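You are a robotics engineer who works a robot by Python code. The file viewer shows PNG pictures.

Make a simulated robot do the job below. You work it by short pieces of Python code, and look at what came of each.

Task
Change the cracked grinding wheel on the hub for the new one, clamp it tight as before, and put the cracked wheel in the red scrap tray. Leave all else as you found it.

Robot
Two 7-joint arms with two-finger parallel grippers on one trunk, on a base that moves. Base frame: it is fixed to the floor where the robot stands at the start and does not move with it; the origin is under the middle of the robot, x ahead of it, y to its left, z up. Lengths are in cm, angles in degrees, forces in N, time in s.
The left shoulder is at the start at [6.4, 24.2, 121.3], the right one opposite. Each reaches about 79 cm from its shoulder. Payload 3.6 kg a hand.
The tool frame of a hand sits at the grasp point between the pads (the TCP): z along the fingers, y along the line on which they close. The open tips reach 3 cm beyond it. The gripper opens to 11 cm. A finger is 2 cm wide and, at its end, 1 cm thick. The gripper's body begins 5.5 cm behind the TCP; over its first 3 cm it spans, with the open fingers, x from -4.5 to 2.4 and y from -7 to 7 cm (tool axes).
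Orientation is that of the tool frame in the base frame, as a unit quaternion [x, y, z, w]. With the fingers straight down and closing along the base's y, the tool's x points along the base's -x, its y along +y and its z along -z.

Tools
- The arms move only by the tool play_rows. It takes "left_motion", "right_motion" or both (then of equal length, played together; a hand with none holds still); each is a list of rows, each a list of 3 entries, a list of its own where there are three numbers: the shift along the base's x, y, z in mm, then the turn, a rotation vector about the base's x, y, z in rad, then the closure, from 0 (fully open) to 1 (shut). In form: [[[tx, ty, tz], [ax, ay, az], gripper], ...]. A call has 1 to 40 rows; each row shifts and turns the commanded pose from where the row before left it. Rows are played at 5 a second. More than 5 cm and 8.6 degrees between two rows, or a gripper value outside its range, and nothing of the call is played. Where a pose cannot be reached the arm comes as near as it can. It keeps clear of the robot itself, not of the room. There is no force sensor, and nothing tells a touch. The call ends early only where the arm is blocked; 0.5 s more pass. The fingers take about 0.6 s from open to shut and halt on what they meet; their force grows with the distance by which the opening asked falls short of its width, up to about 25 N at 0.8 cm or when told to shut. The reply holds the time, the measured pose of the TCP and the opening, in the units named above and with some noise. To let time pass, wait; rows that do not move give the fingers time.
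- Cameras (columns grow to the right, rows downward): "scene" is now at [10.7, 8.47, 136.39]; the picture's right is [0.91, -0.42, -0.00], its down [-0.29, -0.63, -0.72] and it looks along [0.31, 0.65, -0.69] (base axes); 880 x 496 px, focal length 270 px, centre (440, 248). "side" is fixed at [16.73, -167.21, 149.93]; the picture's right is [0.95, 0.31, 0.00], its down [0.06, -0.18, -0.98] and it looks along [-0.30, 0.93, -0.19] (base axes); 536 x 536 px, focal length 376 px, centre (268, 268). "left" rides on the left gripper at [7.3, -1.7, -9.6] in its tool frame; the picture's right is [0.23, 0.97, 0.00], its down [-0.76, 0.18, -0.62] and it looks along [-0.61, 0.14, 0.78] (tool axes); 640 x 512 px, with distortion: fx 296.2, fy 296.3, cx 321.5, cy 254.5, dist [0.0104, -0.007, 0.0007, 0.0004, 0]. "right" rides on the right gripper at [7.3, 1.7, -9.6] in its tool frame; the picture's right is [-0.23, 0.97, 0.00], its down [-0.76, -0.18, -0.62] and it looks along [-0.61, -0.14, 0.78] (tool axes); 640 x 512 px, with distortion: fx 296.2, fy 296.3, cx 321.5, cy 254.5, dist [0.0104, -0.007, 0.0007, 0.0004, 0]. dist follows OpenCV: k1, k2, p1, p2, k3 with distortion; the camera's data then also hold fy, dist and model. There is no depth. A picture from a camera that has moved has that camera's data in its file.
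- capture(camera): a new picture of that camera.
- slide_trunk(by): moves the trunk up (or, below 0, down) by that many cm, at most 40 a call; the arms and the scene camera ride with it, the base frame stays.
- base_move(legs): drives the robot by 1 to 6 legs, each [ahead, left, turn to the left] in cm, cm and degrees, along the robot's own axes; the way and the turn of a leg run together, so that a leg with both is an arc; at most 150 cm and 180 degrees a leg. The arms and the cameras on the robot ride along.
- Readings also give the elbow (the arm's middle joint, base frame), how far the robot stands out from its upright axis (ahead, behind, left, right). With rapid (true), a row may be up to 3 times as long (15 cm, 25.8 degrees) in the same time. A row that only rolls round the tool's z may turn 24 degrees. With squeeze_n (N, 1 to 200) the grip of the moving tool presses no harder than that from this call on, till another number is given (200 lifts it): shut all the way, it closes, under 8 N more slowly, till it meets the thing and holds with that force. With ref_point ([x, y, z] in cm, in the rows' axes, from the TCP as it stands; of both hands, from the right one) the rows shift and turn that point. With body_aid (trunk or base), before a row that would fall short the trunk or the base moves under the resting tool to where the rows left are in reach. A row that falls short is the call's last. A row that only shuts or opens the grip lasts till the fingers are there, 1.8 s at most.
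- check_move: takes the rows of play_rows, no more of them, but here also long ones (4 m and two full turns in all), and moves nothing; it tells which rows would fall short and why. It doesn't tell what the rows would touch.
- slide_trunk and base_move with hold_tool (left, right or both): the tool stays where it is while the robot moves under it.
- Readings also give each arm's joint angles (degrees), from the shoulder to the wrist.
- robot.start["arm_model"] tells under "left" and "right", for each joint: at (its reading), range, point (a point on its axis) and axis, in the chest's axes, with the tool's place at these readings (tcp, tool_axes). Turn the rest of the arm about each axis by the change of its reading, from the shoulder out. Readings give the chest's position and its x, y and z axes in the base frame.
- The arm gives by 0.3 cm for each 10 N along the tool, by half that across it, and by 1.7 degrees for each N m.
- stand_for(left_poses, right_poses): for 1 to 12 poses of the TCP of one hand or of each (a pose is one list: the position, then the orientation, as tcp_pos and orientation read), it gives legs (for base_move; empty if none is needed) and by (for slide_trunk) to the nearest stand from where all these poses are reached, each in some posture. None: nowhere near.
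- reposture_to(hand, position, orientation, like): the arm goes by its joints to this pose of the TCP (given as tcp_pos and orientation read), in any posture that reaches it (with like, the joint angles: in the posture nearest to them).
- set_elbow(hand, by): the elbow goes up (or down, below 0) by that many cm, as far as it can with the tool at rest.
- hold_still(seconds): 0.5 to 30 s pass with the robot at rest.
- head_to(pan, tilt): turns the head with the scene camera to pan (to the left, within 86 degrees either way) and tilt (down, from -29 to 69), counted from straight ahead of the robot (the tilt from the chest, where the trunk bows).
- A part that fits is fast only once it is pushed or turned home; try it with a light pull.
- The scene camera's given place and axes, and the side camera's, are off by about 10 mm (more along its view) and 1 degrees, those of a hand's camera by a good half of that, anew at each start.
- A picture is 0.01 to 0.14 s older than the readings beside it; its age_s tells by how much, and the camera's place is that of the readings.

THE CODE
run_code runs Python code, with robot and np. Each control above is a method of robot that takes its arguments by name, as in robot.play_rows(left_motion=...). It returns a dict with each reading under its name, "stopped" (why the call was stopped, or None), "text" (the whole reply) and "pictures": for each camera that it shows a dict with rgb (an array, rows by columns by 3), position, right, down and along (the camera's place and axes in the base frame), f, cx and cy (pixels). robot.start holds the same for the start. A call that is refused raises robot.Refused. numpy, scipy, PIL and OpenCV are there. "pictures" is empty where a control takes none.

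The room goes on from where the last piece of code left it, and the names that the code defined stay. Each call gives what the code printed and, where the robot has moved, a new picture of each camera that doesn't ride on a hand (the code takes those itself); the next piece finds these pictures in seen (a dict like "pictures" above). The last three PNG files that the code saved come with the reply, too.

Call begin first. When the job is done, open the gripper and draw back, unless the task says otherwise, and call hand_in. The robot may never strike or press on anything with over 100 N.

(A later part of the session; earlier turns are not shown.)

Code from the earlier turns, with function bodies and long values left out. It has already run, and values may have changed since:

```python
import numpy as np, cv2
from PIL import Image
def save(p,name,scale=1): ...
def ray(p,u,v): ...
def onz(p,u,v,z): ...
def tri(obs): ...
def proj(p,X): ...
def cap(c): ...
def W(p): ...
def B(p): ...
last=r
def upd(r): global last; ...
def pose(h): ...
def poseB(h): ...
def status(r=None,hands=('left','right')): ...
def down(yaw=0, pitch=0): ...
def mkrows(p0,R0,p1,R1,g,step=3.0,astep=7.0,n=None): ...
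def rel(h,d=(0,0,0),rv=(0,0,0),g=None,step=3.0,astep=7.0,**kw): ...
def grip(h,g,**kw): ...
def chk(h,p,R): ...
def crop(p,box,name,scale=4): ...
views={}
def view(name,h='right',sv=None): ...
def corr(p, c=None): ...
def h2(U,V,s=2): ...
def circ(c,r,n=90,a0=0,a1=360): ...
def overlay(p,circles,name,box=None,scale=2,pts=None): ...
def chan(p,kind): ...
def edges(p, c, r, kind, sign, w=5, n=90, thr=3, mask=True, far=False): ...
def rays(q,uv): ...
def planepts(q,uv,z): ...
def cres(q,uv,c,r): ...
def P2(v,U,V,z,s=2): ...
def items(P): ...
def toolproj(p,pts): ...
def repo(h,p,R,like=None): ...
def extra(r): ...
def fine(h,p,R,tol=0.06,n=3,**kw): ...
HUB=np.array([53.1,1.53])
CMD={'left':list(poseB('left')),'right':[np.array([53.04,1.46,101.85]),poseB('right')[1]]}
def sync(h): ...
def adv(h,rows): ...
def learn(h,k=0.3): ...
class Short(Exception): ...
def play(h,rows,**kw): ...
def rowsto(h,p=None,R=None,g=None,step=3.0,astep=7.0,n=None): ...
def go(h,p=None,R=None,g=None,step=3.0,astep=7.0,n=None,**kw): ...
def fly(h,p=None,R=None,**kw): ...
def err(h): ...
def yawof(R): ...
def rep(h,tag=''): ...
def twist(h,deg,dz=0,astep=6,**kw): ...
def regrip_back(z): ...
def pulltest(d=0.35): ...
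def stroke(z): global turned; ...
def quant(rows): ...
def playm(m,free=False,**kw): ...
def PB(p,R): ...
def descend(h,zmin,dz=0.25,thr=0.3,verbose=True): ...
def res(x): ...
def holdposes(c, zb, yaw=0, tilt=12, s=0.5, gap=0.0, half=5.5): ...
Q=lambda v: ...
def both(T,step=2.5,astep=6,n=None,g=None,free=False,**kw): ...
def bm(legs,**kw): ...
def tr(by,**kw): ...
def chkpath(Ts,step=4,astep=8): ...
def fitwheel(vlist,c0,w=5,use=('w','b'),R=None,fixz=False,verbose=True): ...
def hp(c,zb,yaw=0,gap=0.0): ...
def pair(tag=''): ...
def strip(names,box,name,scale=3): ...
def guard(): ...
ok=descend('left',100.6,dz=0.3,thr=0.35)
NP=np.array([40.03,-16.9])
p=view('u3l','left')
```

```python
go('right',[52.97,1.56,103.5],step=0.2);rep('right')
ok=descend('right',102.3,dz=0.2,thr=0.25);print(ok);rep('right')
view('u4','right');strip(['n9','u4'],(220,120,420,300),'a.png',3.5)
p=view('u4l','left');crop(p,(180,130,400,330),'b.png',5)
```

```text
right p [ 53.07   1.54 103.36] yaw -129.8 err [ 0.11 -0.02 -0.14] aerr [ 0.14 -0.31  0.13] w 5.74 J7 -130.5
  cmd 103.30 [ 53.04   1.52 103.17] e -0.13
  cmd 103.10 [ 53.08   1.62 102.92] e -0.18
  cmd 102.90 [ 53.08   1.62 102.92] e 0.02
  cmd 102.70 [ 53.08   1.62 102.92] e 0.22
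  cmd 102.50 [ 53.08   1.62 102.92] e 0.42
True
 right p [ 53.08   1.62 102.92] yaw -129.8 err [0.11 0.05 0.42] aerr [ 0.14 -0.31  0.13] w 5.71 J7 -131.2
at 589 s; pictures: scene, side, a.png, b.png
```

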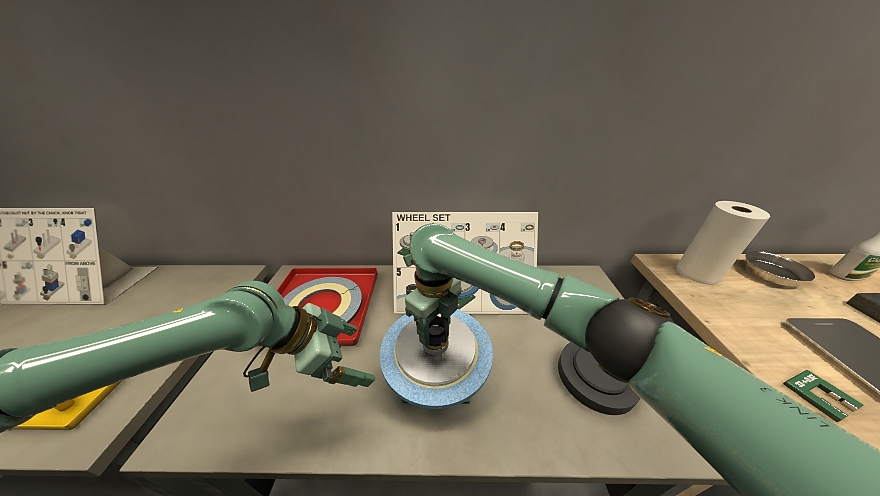

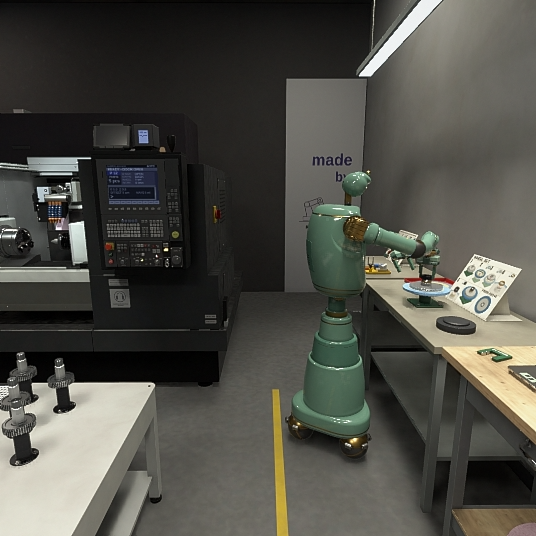

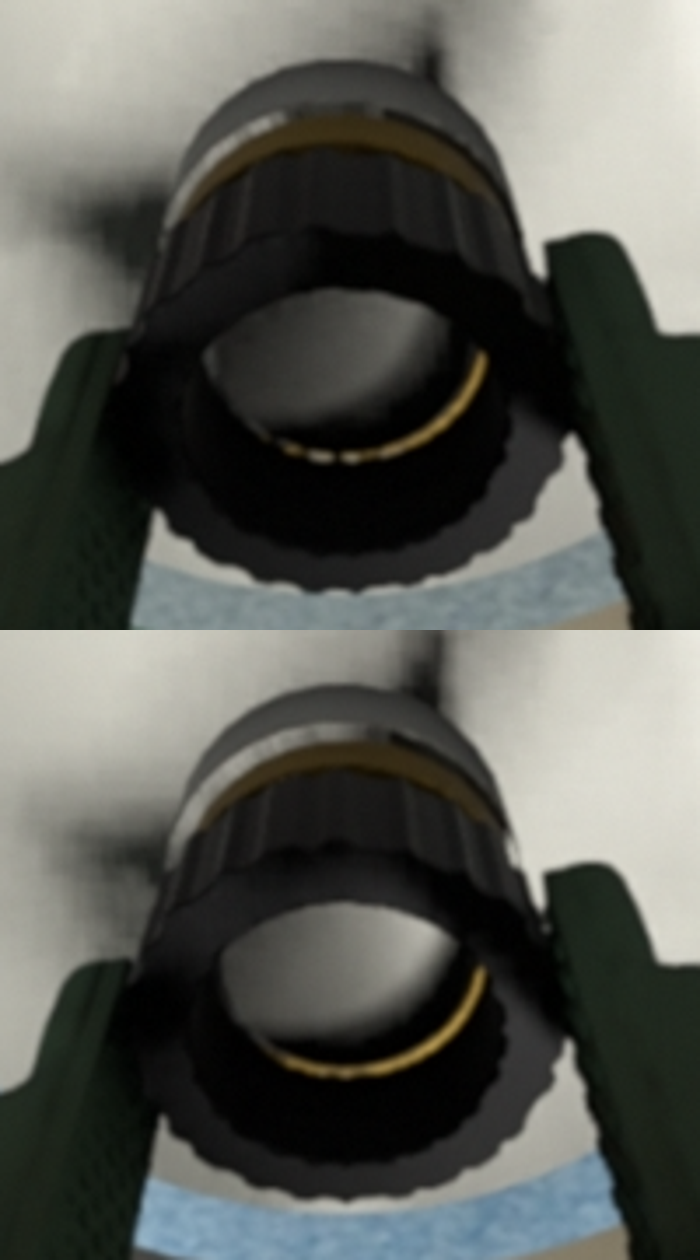

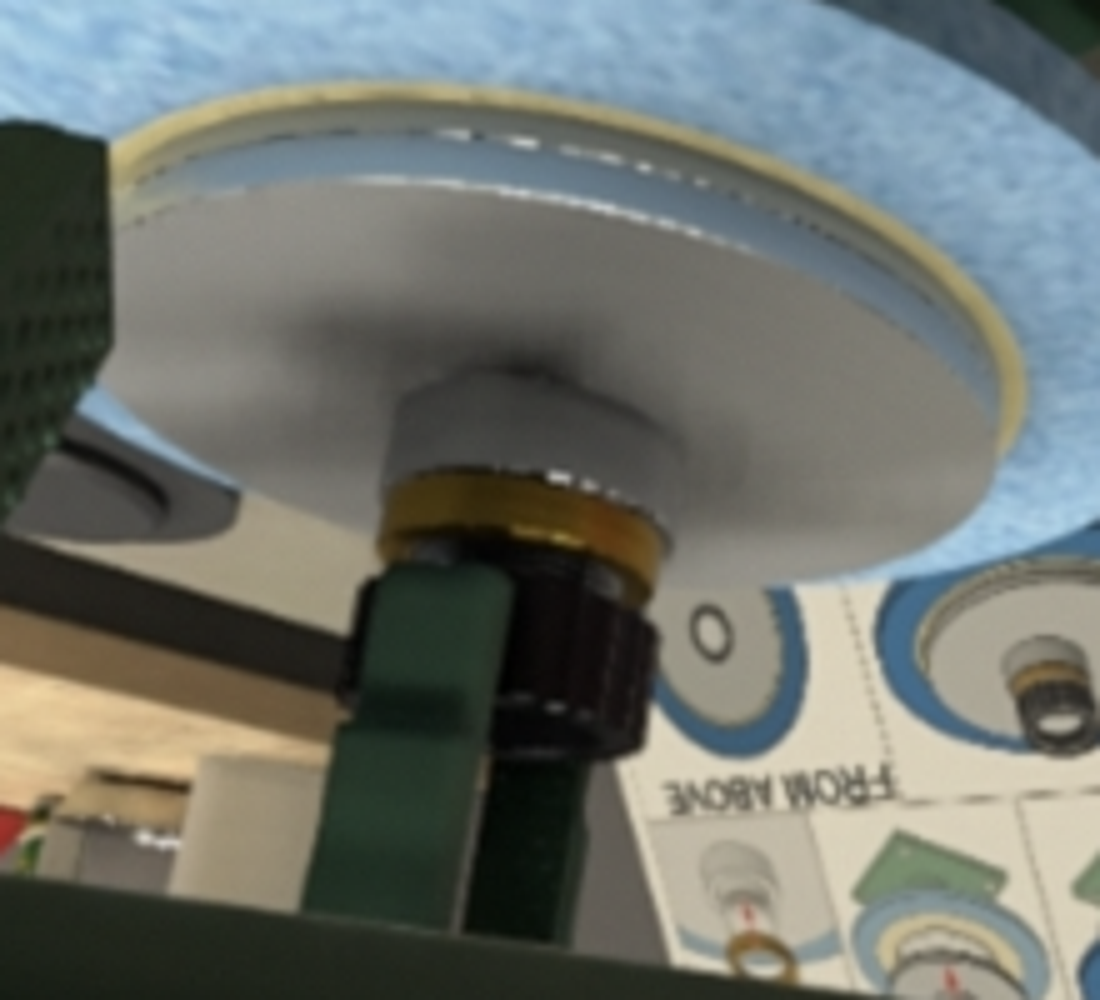

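```python
rel('right',(0.03,0,0.15));tight=0
for i in range(10):
    twist('right',-30,dz=-0.2*30/360);tight+=30;rep('right',tight)
    if err('right')[1][2]>1.2: print('resists');break
z0=poseB('right')[0][2]
go('right',[*CMD['right'][0][:2],z0+0.4],step=0.2);rep('right','pull')
go('right',[*CMD['right'][0][:2],z0],step=0.2)
view('u5','right');strip(['u4','u5'],(220,120,420,300),'a.png',3.5)
p=view('u5l','left');crop(p,(180,130,400,330),'b.png',5)
```

```text
30 right p [ 53.08   1.62 102.9 ] yaw -159.7 err [0.08 0.06 0.27] aerr [-0.04 -0.01  0.19] w 5.74 J7 -101.7
60 right p [ 53.08   1.62 102.88] yaw 170.2 err [0.08 0.06 0.27] aerr [-0.02 -0.03  0.17] w 5.74 J7 -72.1
90 right p [ 53.09   1.62 102.87] yaw 140.2 err [0.09 0.06 0.28] aerr [0.03 0.05 0.16] w 5.74 J7 -42.9
120 right p [ 53.11   1.62 103.01] yaw 110.0 err [0.11 0.06 0.44] aerr [-0.06  0.09 -0.03] w 5.74 J7 -13.6
150 right p [ 53.11   1.62 102.99] yaw 80.1 err [0.11 0.06 0.44] aerr [-0.06  0.08  0.05] w 5.74 J7 15.6
180 right p [ 53.12   1.62 102.98] yaw 50.3 err [0.12 0.06 0.45] aerr [-0.07  0.09  0.36] w 5.74 J7 44.2
210 right p [ 53.12   1.61 102.96] yaw 19.9 err [0.12 0.05 0.45] aerr [ 0.04  0.01 -0.04] w 5.74 J7 73.4
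240 right p [ 53.08   1.55 102.8 ] yaw -10.1 err [ 0.08 -0.01  0.31] aerr [-0.   -0.08 -0.03] w 5.74 J7 102.2
270 right p [ 53.07   1.55 102.78] yaw -40.2 err [ 0.07 -0.01  0.31] aerr [-0.03 -0.05 -0.07] w 5.74 J7 131.0
300 right p [ 53.07   1.55 102.77] yaw -70.0 err [ 0.07 -0.01  0.32] aerr [0.06 0.07 0.11] w 5.74 J7 158.5
pull right p [ 53.07   1.55 102.77] yaw -70.1 err [ 0.07 -0.01 -0.4 ] aerr [-0.02 -0.01  0.01] w 5.74 J7 158.9
at 605 s; pictures: scene, side, a.png, b.png
```

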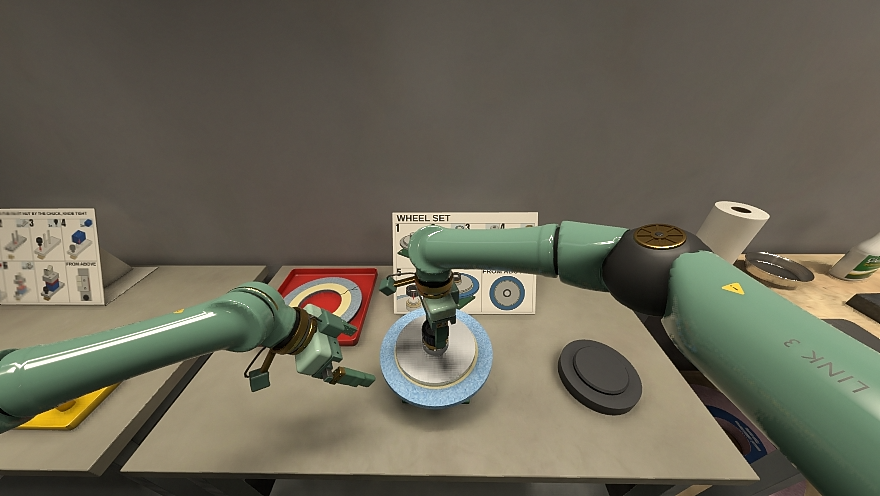

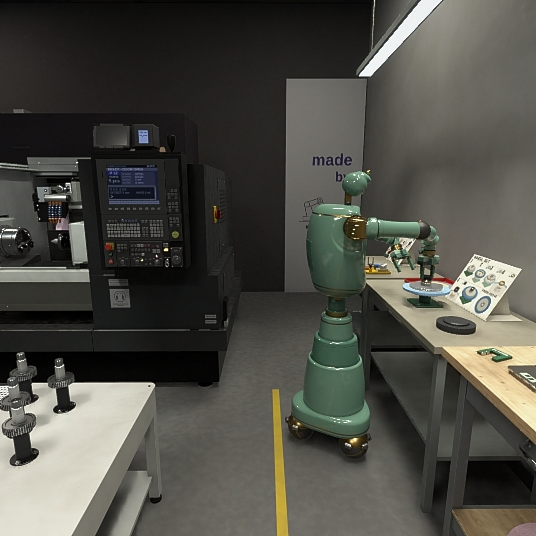

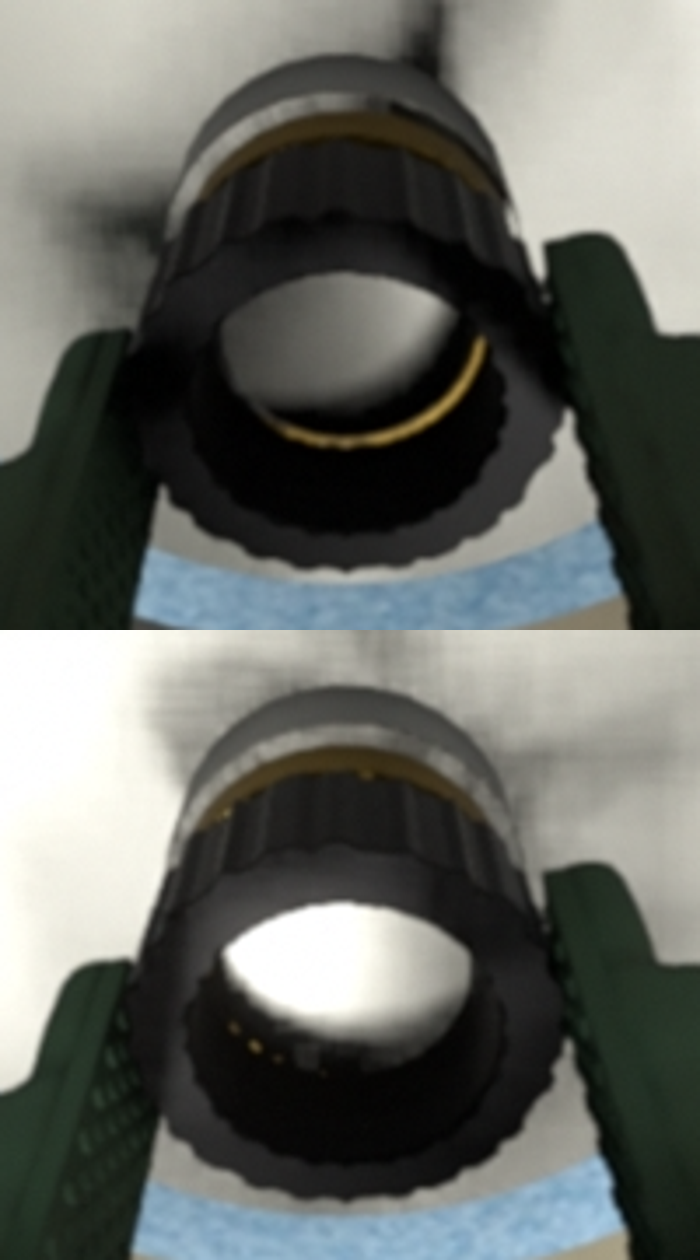

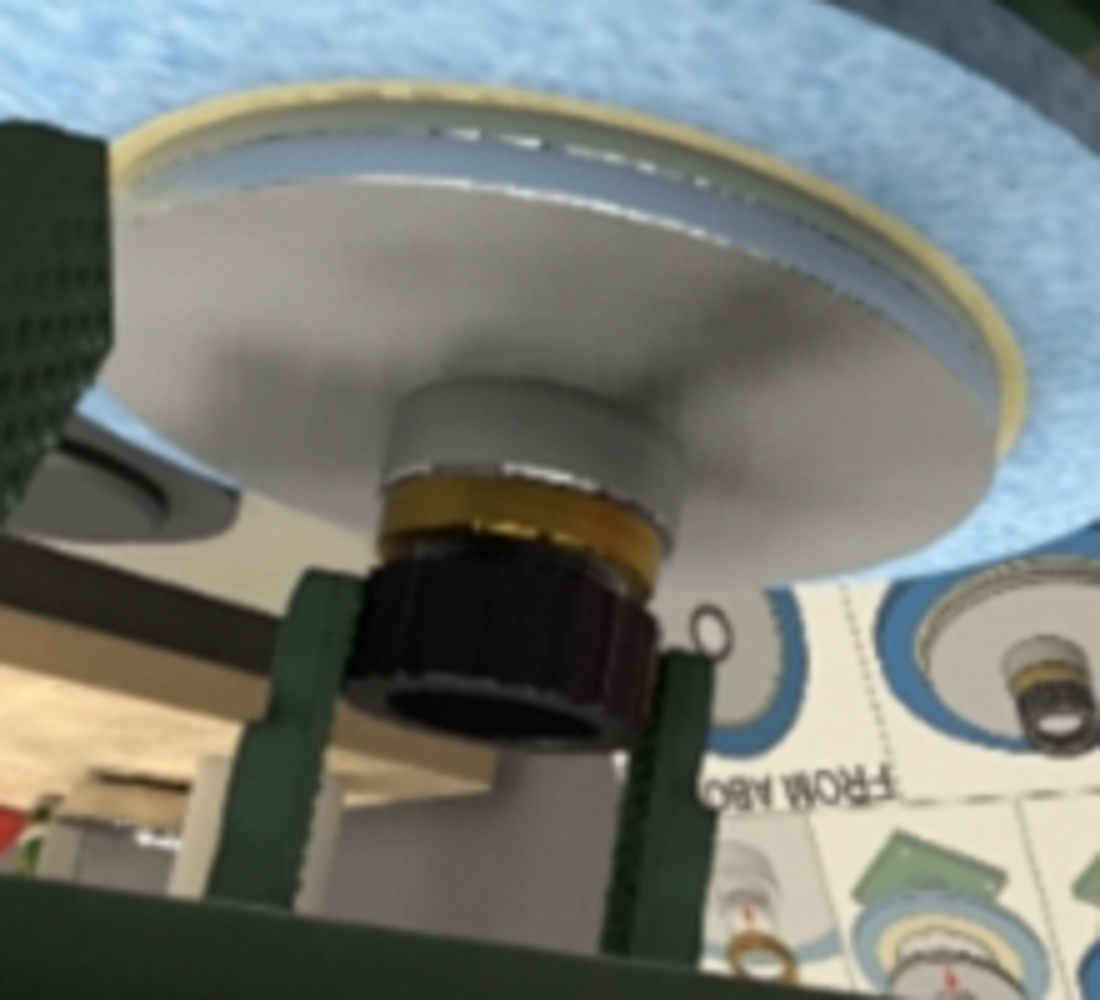

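```python
AX=np.array([53.06,1.57])
def regrip_fwd(z,deg=290):
    grip('right',0.3)
    twist('right',deg,astep=20)
    go('right',[*AX,z],None,step=0.3)
    grip('right',0.42);grip('right',1.0);rep('right','shut')
def run_down(total,stepdeg=29,lim=0.9):
    global tight
    n=int(round(total/stepdeg))
    for i in range(n):
        twist('right',-stepdeg,dz=-0.2*stepdeg/360);tight+=stepdeg
        e,a=err('right');print(tight,'z %.2f'%poseB('right')[0][2],'e',e,'a',a,'w',last['right_grip_width'])
        if a[2]>lim: print('resists');return True
    return False
for z in [102.5,102.35,102.2]:
    regrip_fwd(z)
    if run_down(290): break
view('u6','right');strip(['n1','u6'],(220,120,420,300),'a.png',3.5)
p=view('u6l','left');crop(p,(180,130,400,330),'b.png',5)
```

```text
shut right p [ 53.12   1.75 102.35] yaw -140.4 err [ 0.06  0.18 -0.15] aerr [ 0.05  0.01 -0.27] w 5.74 J7 -121.4
329 z 102.33 e [ 0.08  0.13 -0.15] a [-0.03  0.1  -0.16] w 5.74
358 z 102.37 e [ 0.1  -0.06 -0.09] a [ 0.12  0.04 -0.35] w 5.74
387 z 102.35 e [ 0.07 -0.11 -0.09] a [ 0.12 -0.03 -0.33] w 5.74
416 z 102.22 e [ 0.03 -0.12 -0.2 ] a [ 0.01 -0.16 -0.1 ] w 5.74
445 z 102.20 e [-0.02 -0.11 -0.2 ] a [-0.06 -0.17 -0.21] w 5.74
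474 z 102.29 e [-0.16 -0.   -0.09] a [-0.05 -0.01 -0.21] w 5.74
503 z 102.28 e [-0.2   0.05 -0.08] a [-0.08 -0.1  -0.12] w 5.74
532 z 102.22 e [-0.23  0.13 -0.12] a [-0.12 -0.05 -0.09] w 5.74
561 z 102.20 e [-0.21  0.17 -0.12] a [-0.13  0.01 -0.01] w 5.74
590 z 102.19 e [-0.06  0.11 -0.11] a [-0.1   0.07 -0.05] w 5.74
shut right p [ 52.97   1.68 102.22] yaw -140.4 err [-0.09  0.11 -0.13] aerr [ 0.08 -0.1  -0.33] w 5.71 J7 -121.1
619 z 102.21 e [-0.08  0.09 -0.12] a [-0.03 -0.02 -0.22] w 5.71
648 z 102.19 e [-0.08  0.07 -0.12] a [-0.02 -0.04 -0.29] w 5.71
677 z 102.17 e [-0.08  0.04 -0.12] a [ 0.06 -0.12 -0.27] w 5.71
706 z 102.16 e [-0.11  0.03 -0.11] a [ 0.02  0.   -0.26] w 5.71
735 z 102.16 e [ 0.02 -0.14 -0.09] a [-0.17  0.03 -0.26] w 5.71
764 z 102.15 e [-0.   -0.13 -0.08] a [-0.07  0.1  -0.42] w 5.71
793 z 102.13 e [-0.02 -0.11 -0.08] a [ 0.04  0.13 -0.32] w 5.71
822 z 102.13 e [-0.14  0.   -0.06] a [-0.06  0.17 -0.26] w 5.71
851 z 102.12 e [-0.13  0.02 -0.05] a [ 0.03  0.06 -0.43] w 5.71
880 z 102.10 e [-0.11  0.04 -0.05] a [ 0.14 -0.   -0.36] w 5.71
shut right p [ 53.     1.76 102.26] yaw -140.3 err [-0.07  0.19  0.06] aerr [-0.12  0.33 -0.23] w 5.75 J7 -122.0
909 z 102.24 e [-0.05  0.17  0.06] a [ 0.09  0.21 -0.17] w 5.75
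938 z 102.23 e [-0.05  0.13  0.07] a [ 0.16  0.15 -0.23] w 5.75
967 z 102.16 e [ 0.03 -0.05  0.02] a [ 0.28  0.01 -0.22] w 5.75
996 z 102.15 e [ 0.01 -0.07  0.03] a [ 0.26 -0.09 -0.31] w 5.75
1025 z 102.13 e [-0.02 -0.07  0.03] a [ 0.2  -0.16 -0.32] w 5.75
1054 z 102.07 e [-0.08 -0.07 -0.01] a [ 0.09 -0.1  -0.32] w 5.75
1083 z 102.06 e [-0.09 -0.04 -0.  ] a [ 0.04  0.13 -0.13] w 5.75
1112 z 102.04 e [-0.08 -0.02 -0.  ] a [ 0.02  0.03 -0.09] w 5.75
1141 z 102.05 e [-0.13  0.07  0.03] a [ 0.03  0.06 -0.26] w 5.75
1170 z 102.03 e [-0.11  0.09  0.03] a [ 0.22  0.08 -0.42] w 5.75
at 665 s; pictures: scene, side, a.png, b.png
```

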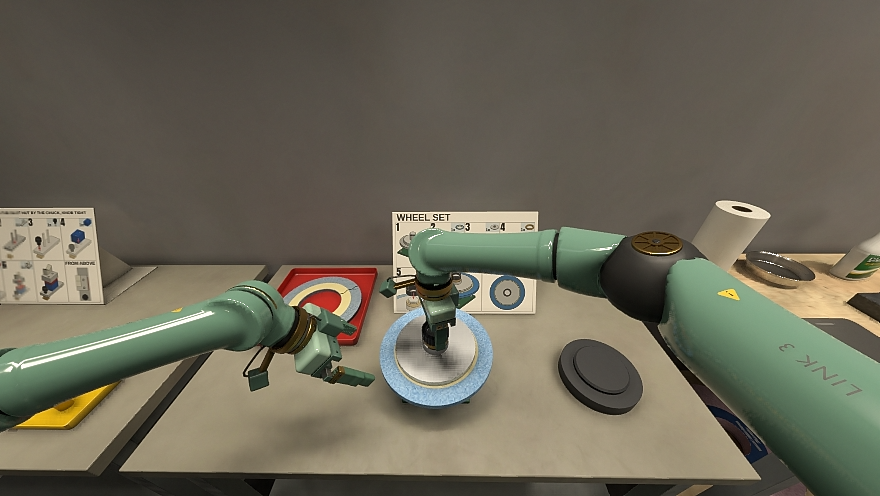

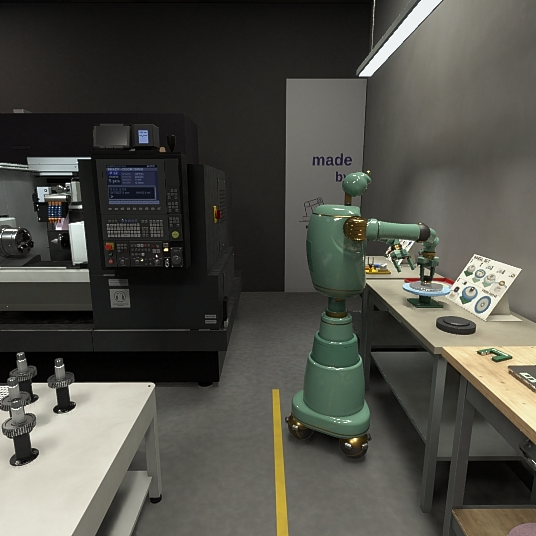

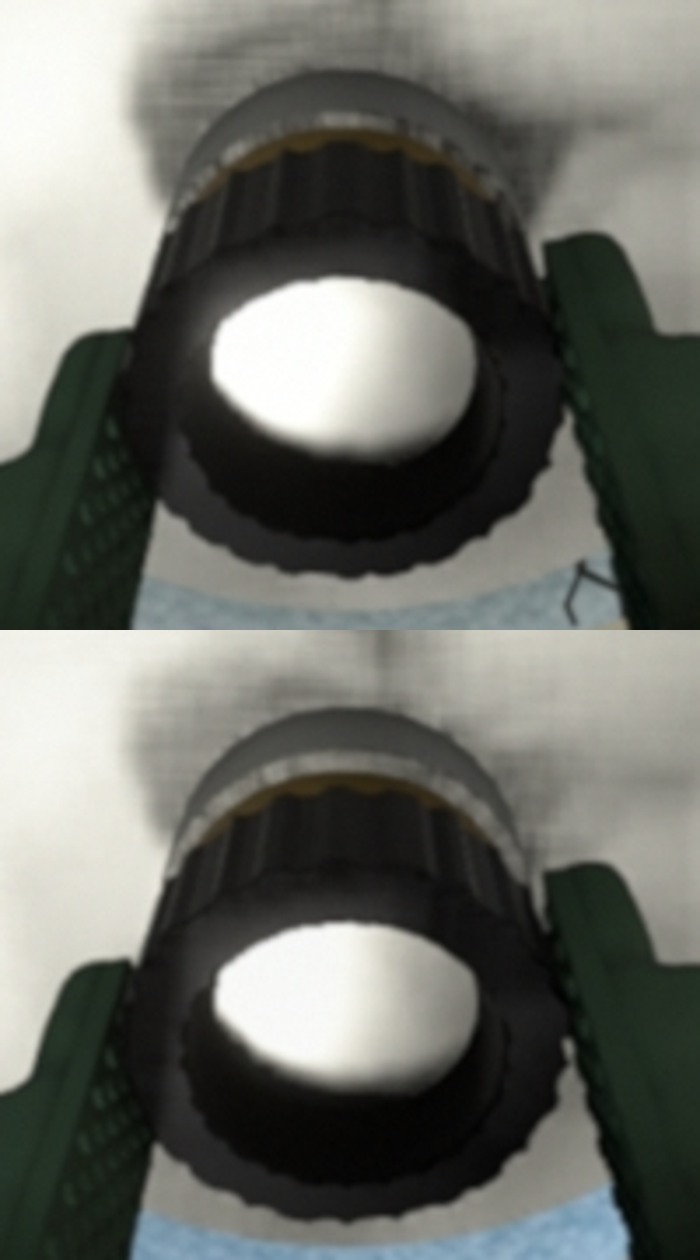

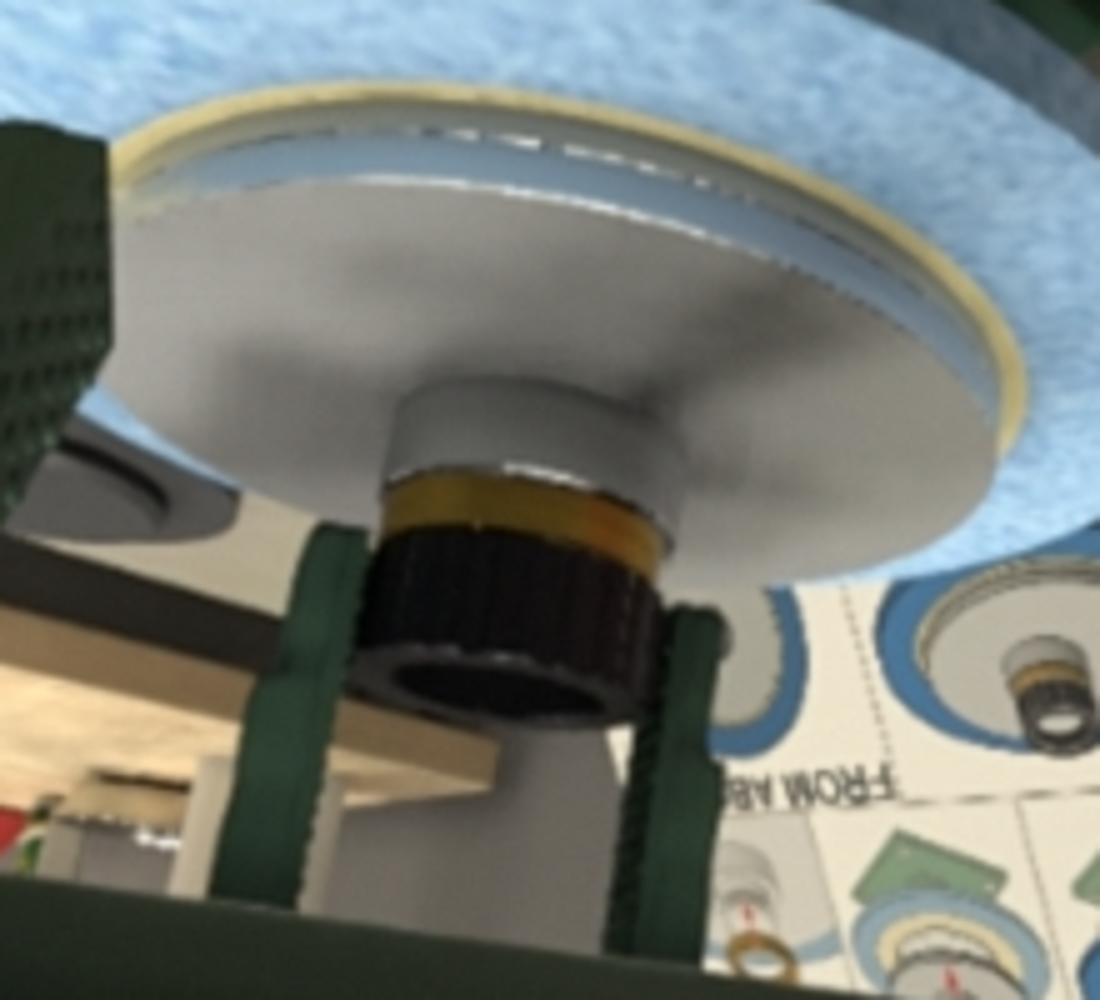

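```python
status()
print(tight, err('right'))
```

```text
left B [ 45.81  16.98 103.78] x [-0.41  0.71 -0.57] y [0.87 0.5  0.  ] z [ 0.29 -0.49 -0.82] w 10.99 J [62.9, 59.5, -75.4, 119.2, 88.3, -60.7, 14.2] elb [ 23.14  49.21 121.89]
right B [ 52.96   1.65 102.01] x [-0.34  0.94  0.01] y [ 0.94  0.34 -0.  ] z [-0.    0.01 -1.  ] w 5.75 J [91.1, 0.3, -106.4, 63.8, 121.4, -88.3, 159.1] elb [ 38.11 -21.86 128.41]
t 665.5 stopped None chest [  4.68  -0.19 130.74]
1170 (array([-0.1 ,  0.09,  0.01]), array([ 0.22,  0.24, -0.42]))
at 665 s; pictures: none, as the robot has not moved
```

```python
regrip_fwd(102.0)
print(err('right'))
view('t0','right');view('t0l','left')
r=run_down(100,stepdeg=10,lim=0.7)
view('t1','right');view('t1l','left')
strip(['n0l','t0l','t1l'],(180,130,400,330),'a.png',2)
strip(['n1','t0','t1'],(220,120,420,300),'b.png',2)
```

```text
shut right p [ 53.     1.73 102.05] yaw -140.3 err [-0.06  0.17  0.05] aerr [-0.21  0.19 -0.29] w 5.75 J7 -121.7
(array([-0.06,  0.17,  0.05]), array([-0.21,  0.19, -0.29]))
1180 z 102.04 e [-0.06  0.17  0.05] a [-0.09  0.33  0.  ] w 5.75
1190 z 102.04 e [-0.06  0.17  0.06] a [-0.05  0.33 -0.43] w 5.75
1200 z 102.03 e [-0.07  0.16  0.06] a [ 0.11  0.32 -0.44] w 5.75
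1210 z 102.03 e [-0.07  0.16  0.07] a [ 0.14  0.3  -0.57] w 5.75
1220 z 101.88 e [-0.02  0.09 -0.07] a [ 0.17  0.28 -0.11] w 5.75
1230 z 101.88 e [-0.02  0.09 -0.06] a [ 0.31  0.21 -0.17] w 5.75
1240 z 101.87 e [-0.02  0.08 -0.06] a [ 0.27  0.33 -0.14] w 5.75
1250 z 101.86 e [-0.02  0.08 -0.06] a [ 0.29  0.29 -0.09] w 5.75
1260 z 101.86 e [-0.02  0.08 -0.05] a [ 0.31  0.25 -0.1 ] w 5.76
1270 z 101.86 e [-0.02  0.07 -0.04] a [ 0.33  0.21 -0.37] w 5.76
at 681 s; pictures: scene, side, a.png, b.png
```

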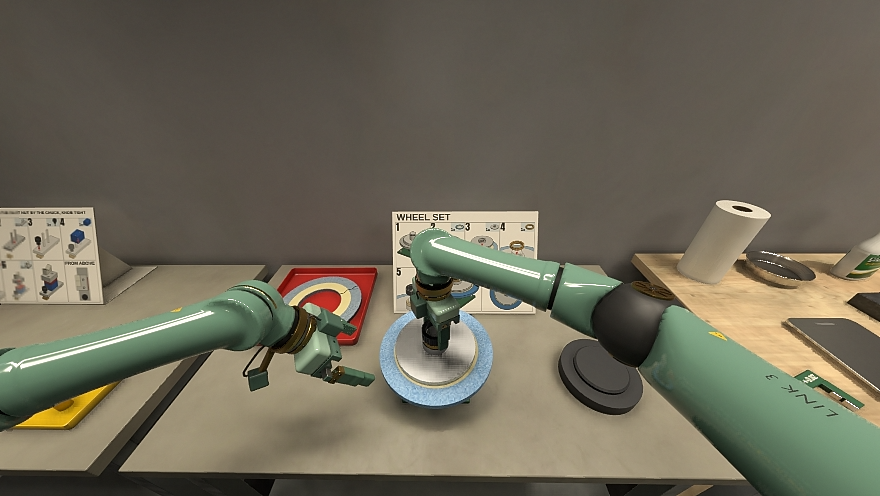

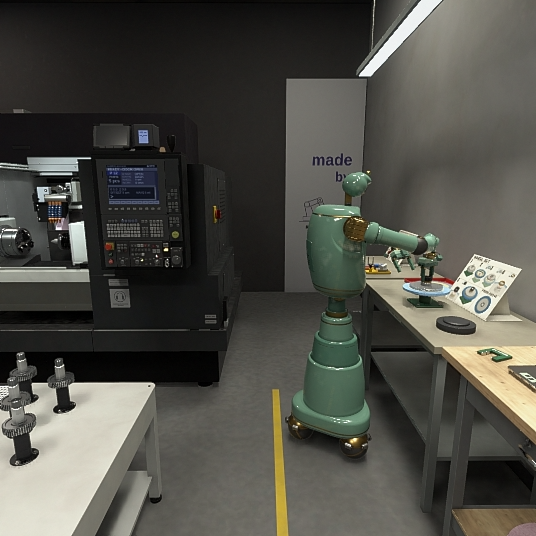

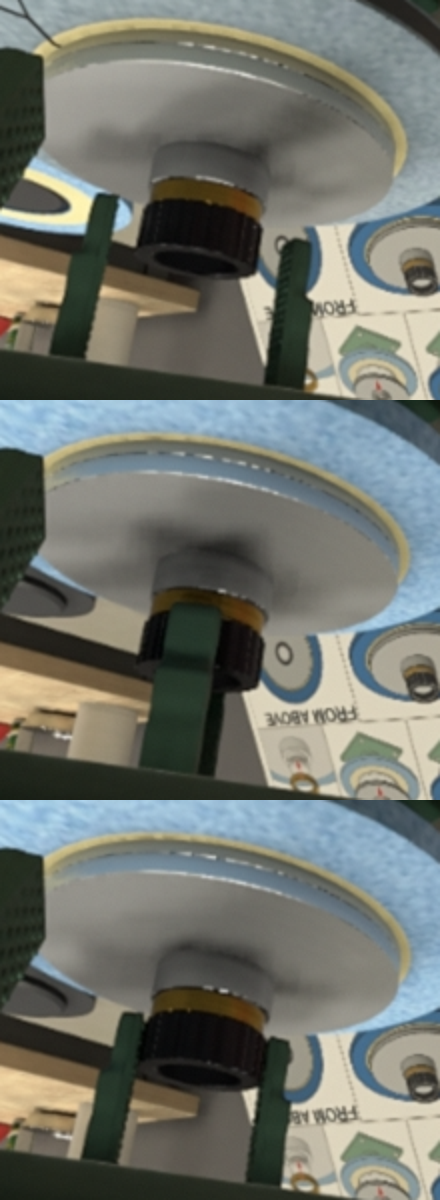

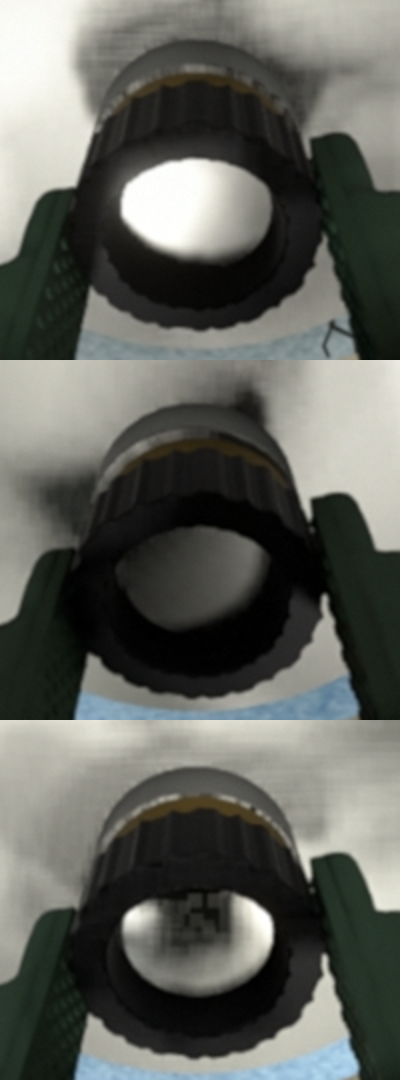

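```python
r=run_down(170,stepdeg=10,lim=0.5)
view('t2','right');view('t2l','left')
strip(['n0l','t1l','t2l'],(180,130,400,330),'a.png',2)
strip(['n1','t1','t2'],(220,120,420,300),'b.png',2)
rep('right')
```

```text
1280 z 101.83 e [-0.02  0.06 -0.06] a [ 0.18  0.17 -0.25] w 5.76
1290 z 101.81 e [-0.15  0.15 -0.07] a [ 0.42  0.05 -0.03] w 5.76
1300 z 101.80 e [-0.16  0.16 -0.07] a [ 0.33 -0.06  0.08] w 5.76
1310 z 101.79 e [-0.16  0.16 -0.07] a [ 0.21 -0.15 -0.34] w 5.76
1320 z 101.78 e [-0.17  0.16 -0.07] a [ 0.19  0.08 -0.28] w 5.76
1330 z 101.77 e [-0.17  0.17 -0.07] a [ 0.18  0.06 -0.41] w 5.76
1340 z 101.77 e [-0.17  0.17 -0.06] a [ 0.15  0.16 -0.32] w 5.76
1350 z 101.76 e [-0.17  0.17 -0.06] a [-0.08  0.1  -0.47] w 5.76
1360 z 101.79 e [-0.03 -0.04 -0.02] a [ 0.03  0.24 -0.24] w 5.76
1370 z 101.79 e [-0.03 -0.03 -0.01] a [-0.08  0.24 -0.2 ] w 5.76
1380 z 101.78 e [-0.03 -0.03 -0.01] a [ 0.14 -0.11  0.07] w 5.76
1390 z 101.78 e [-0.03 -0.03 -0.  ] a [0.03 0.02 0.02] w 5.76
1400 z 101.77 e [-0.03 -0.03 -0.  ] a [ 0.05  0.14 -0.2 ] w 5.75
1410 z 101.76 e [-0.02 -0.03 -0.  ] a [ 0.06  0.15 -0.15] w 5.75
1420 z 101.76 e [-0.02 -0.03  0.01] a [0.07 0.15 0.23] w 5.75
1430 z 101.75 e [-0.02 -0.03  0.01] a [-0.01  0.21 -0.08] w 5.75
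1440 z 101.74 e [-0.02 -0.02  0.01] a [0.01 0.22 0.53] w 5.75
resists
 right p [ 53.04   1.53 101.74] yaw -50.5 err [-0.02 -0.03  0.01] aerr [0.01 0.22 0.16] w 5.75 J7 140.9
at 696 s; pictures: scene, side, a.png, b.png
```

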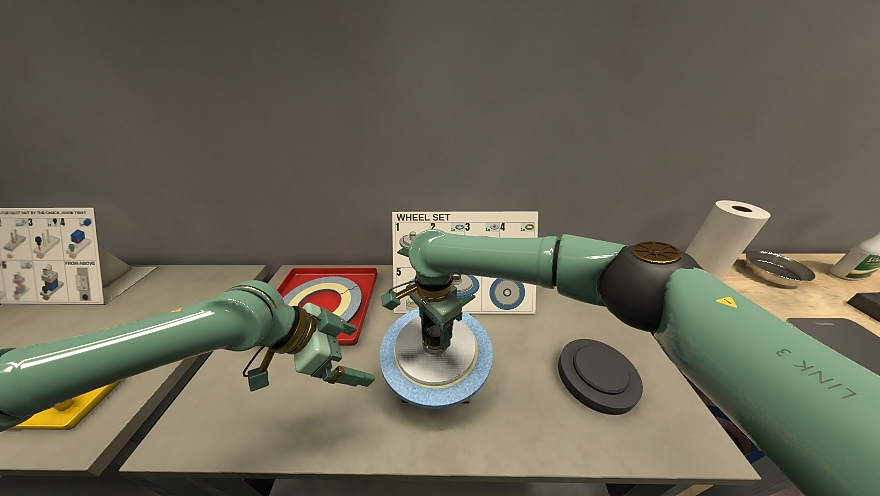

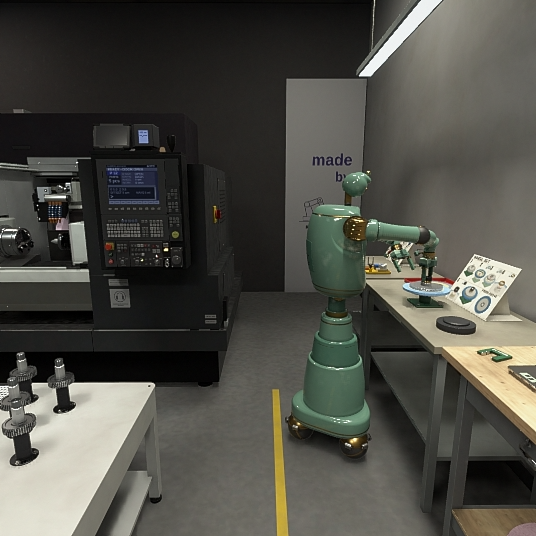

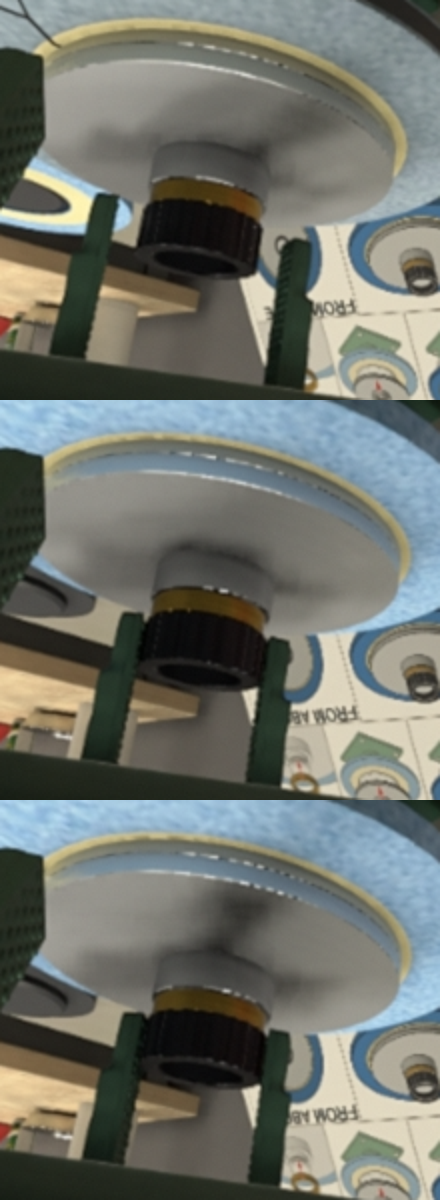

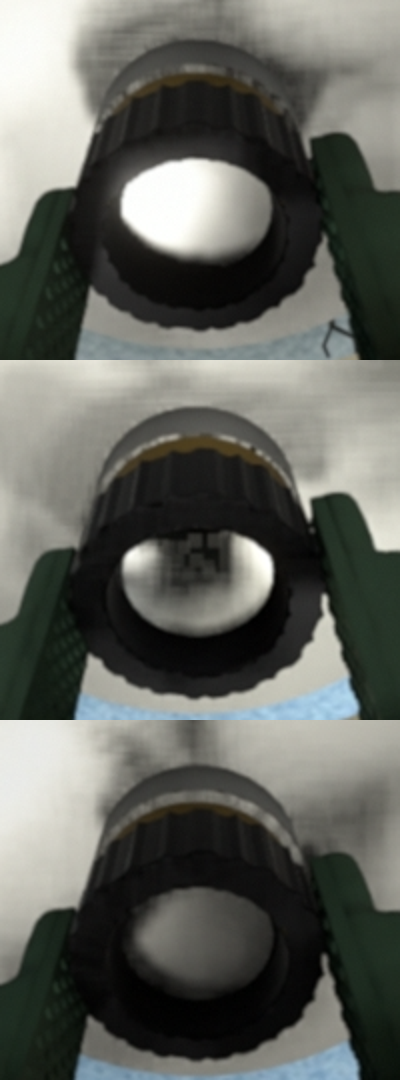

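```python
def lag(n=3):
    A=[]
    for i in range(n):
        upd(robot.hold_still(seconds=0.5)); A.append(err('right')[1])
    return np.mean(A,0)
print('before',lag())
regrip_fwd(101.8,deg=180)
print('base',lag())
view('u0','right');view('u0l','left')
for i in range(8):
    twist('right',-5,dz=-0.2*5/360);tight+=5
    a=lag(2);print(tight,a,err('right')[0],last['right_grip_width'])
    view('u%d'%(i+1),'right')
    if a[2]>1.6: break
view('u9l','left')
strip(['u0','u%d'%(i//2+1),'u%d'%(i+1)],(220,120,420,300),'b.png',2)
strip(['u0l','u9l'],(100,100,500,400),'a.png',2)
```

```text
before [-0.08  0.23 -0.09]
shut right p [ 53.11   1.62 101.67] yaw 129.3 err [ 0.05  0.06 -0.13] aerr [ 0.03  0.03 -0.  ] w 5.74 J7 -33.4
base [ 0.03  0.03 -0.  ]
1445 [0.03 0.02 0.2 ] [-0.02 -0.11 -0.08] 5.75
1450 [0.1  0.11 0.23] [-0.02 -0.05 -0.17] 5.74
1455 [-0.06  0.09  0.44] [-0.02 -0.06 -0.18] 5.74
1460 [-0.14  0.09  0.45] [-0.03 -0.05 -0.22] 5.74
1465 [-0.1   0.21  0.51] [ 0.05 -0.17 -0.09] 5.71
1470 [0.11 0.23 1.01] [ 0.04 -0.19 -0.09] 5.71
1475 [-0.04  0.24  1.28] [ 0.03 -0.19 -0.09] 5.71
1480 [-0.27  0.08  1.12] [ 0.01 -0.14 -0.1 ] 5.71
at 722 s; pictures: scene, side, b.png, a.png
```

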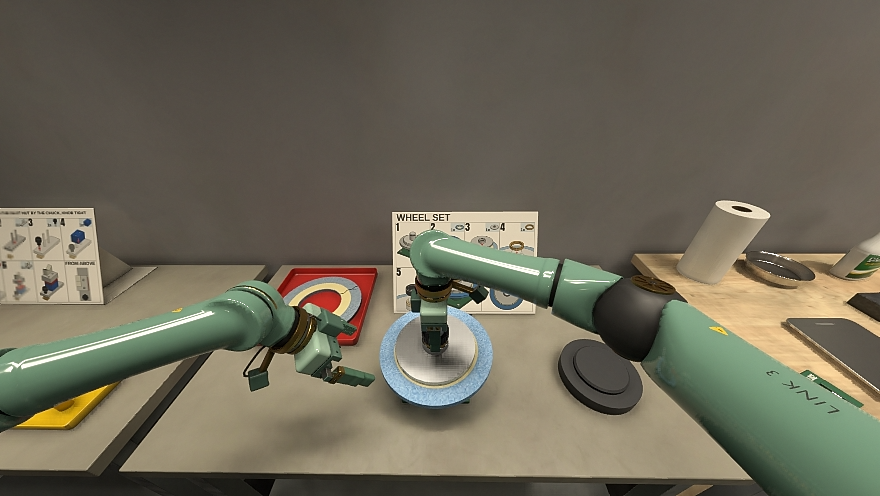

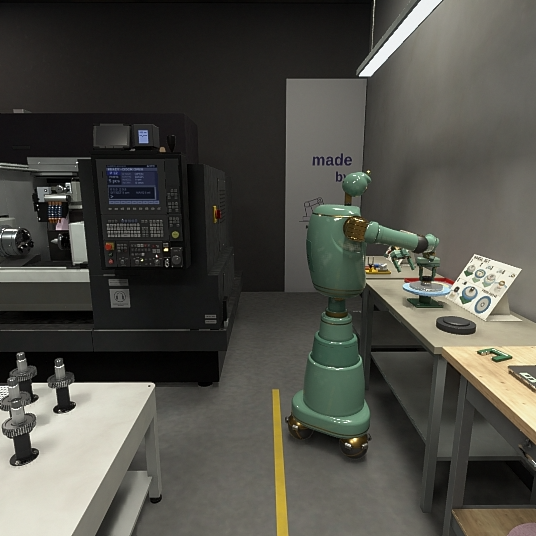

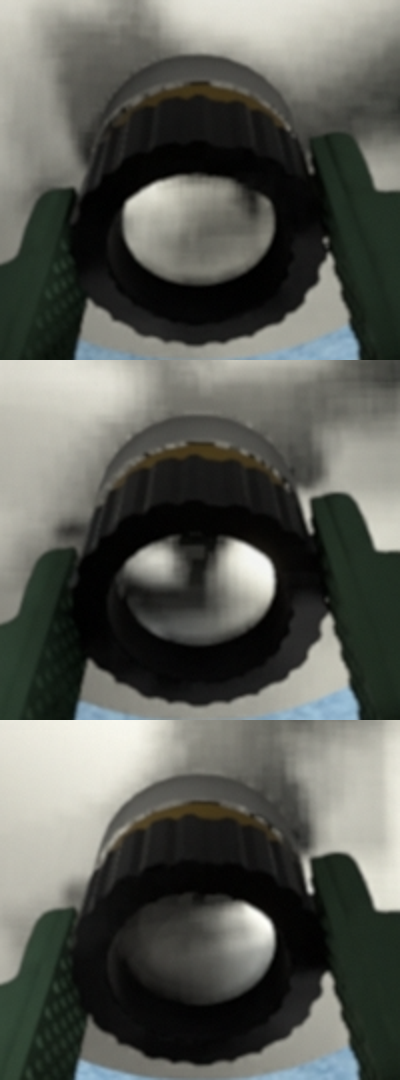

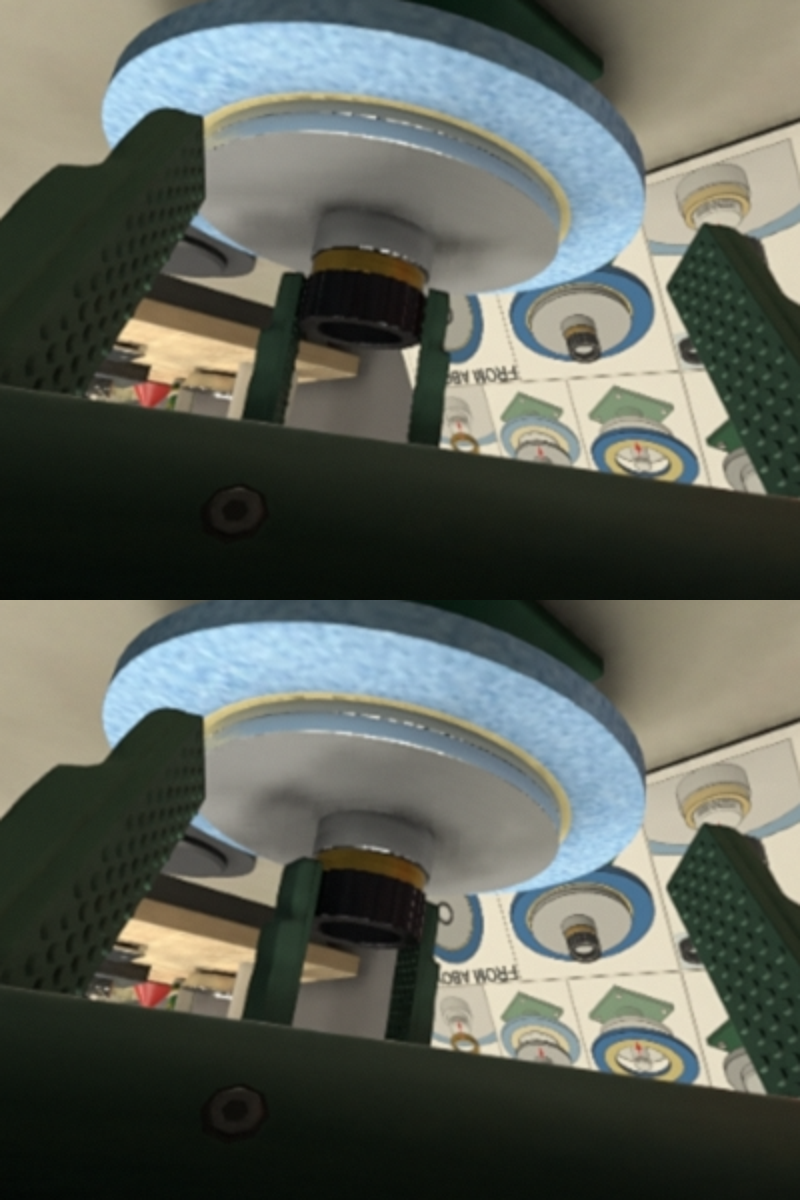

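```python
def enh(n,box=(240,140,400,300),s=3,gam=0.45):
    a=views[n]['rgb'][box[1]:box[3],box[0]:box[2]].astype(float)/255
    a=np.clip(a*2.2,0,1)**gam
    return np.array(Image.fromarray((a*255).astype(np.uint8)).resize(((box[2]-box[0])*s,(box[3]-box[1])*s),Image.BICUBIC))
rows=[np.concatenate([enh('u%d'%k) for k in ks],1) for ks in [(0,1,2),(3,4,5),(6,7,8)]]
Image.fromarray(np.concatenate(rows,0)).save('a.png')
rep('right')
```

```text
right p [ 53.07   1.42 101.7 ] yaw 90.2 err [ 0.01 -0.15 -0.1 ] aerr [ 0.01 -0.01  0.72] w 5.71 J7 4.7
at 722 s; pictures: a.png
```

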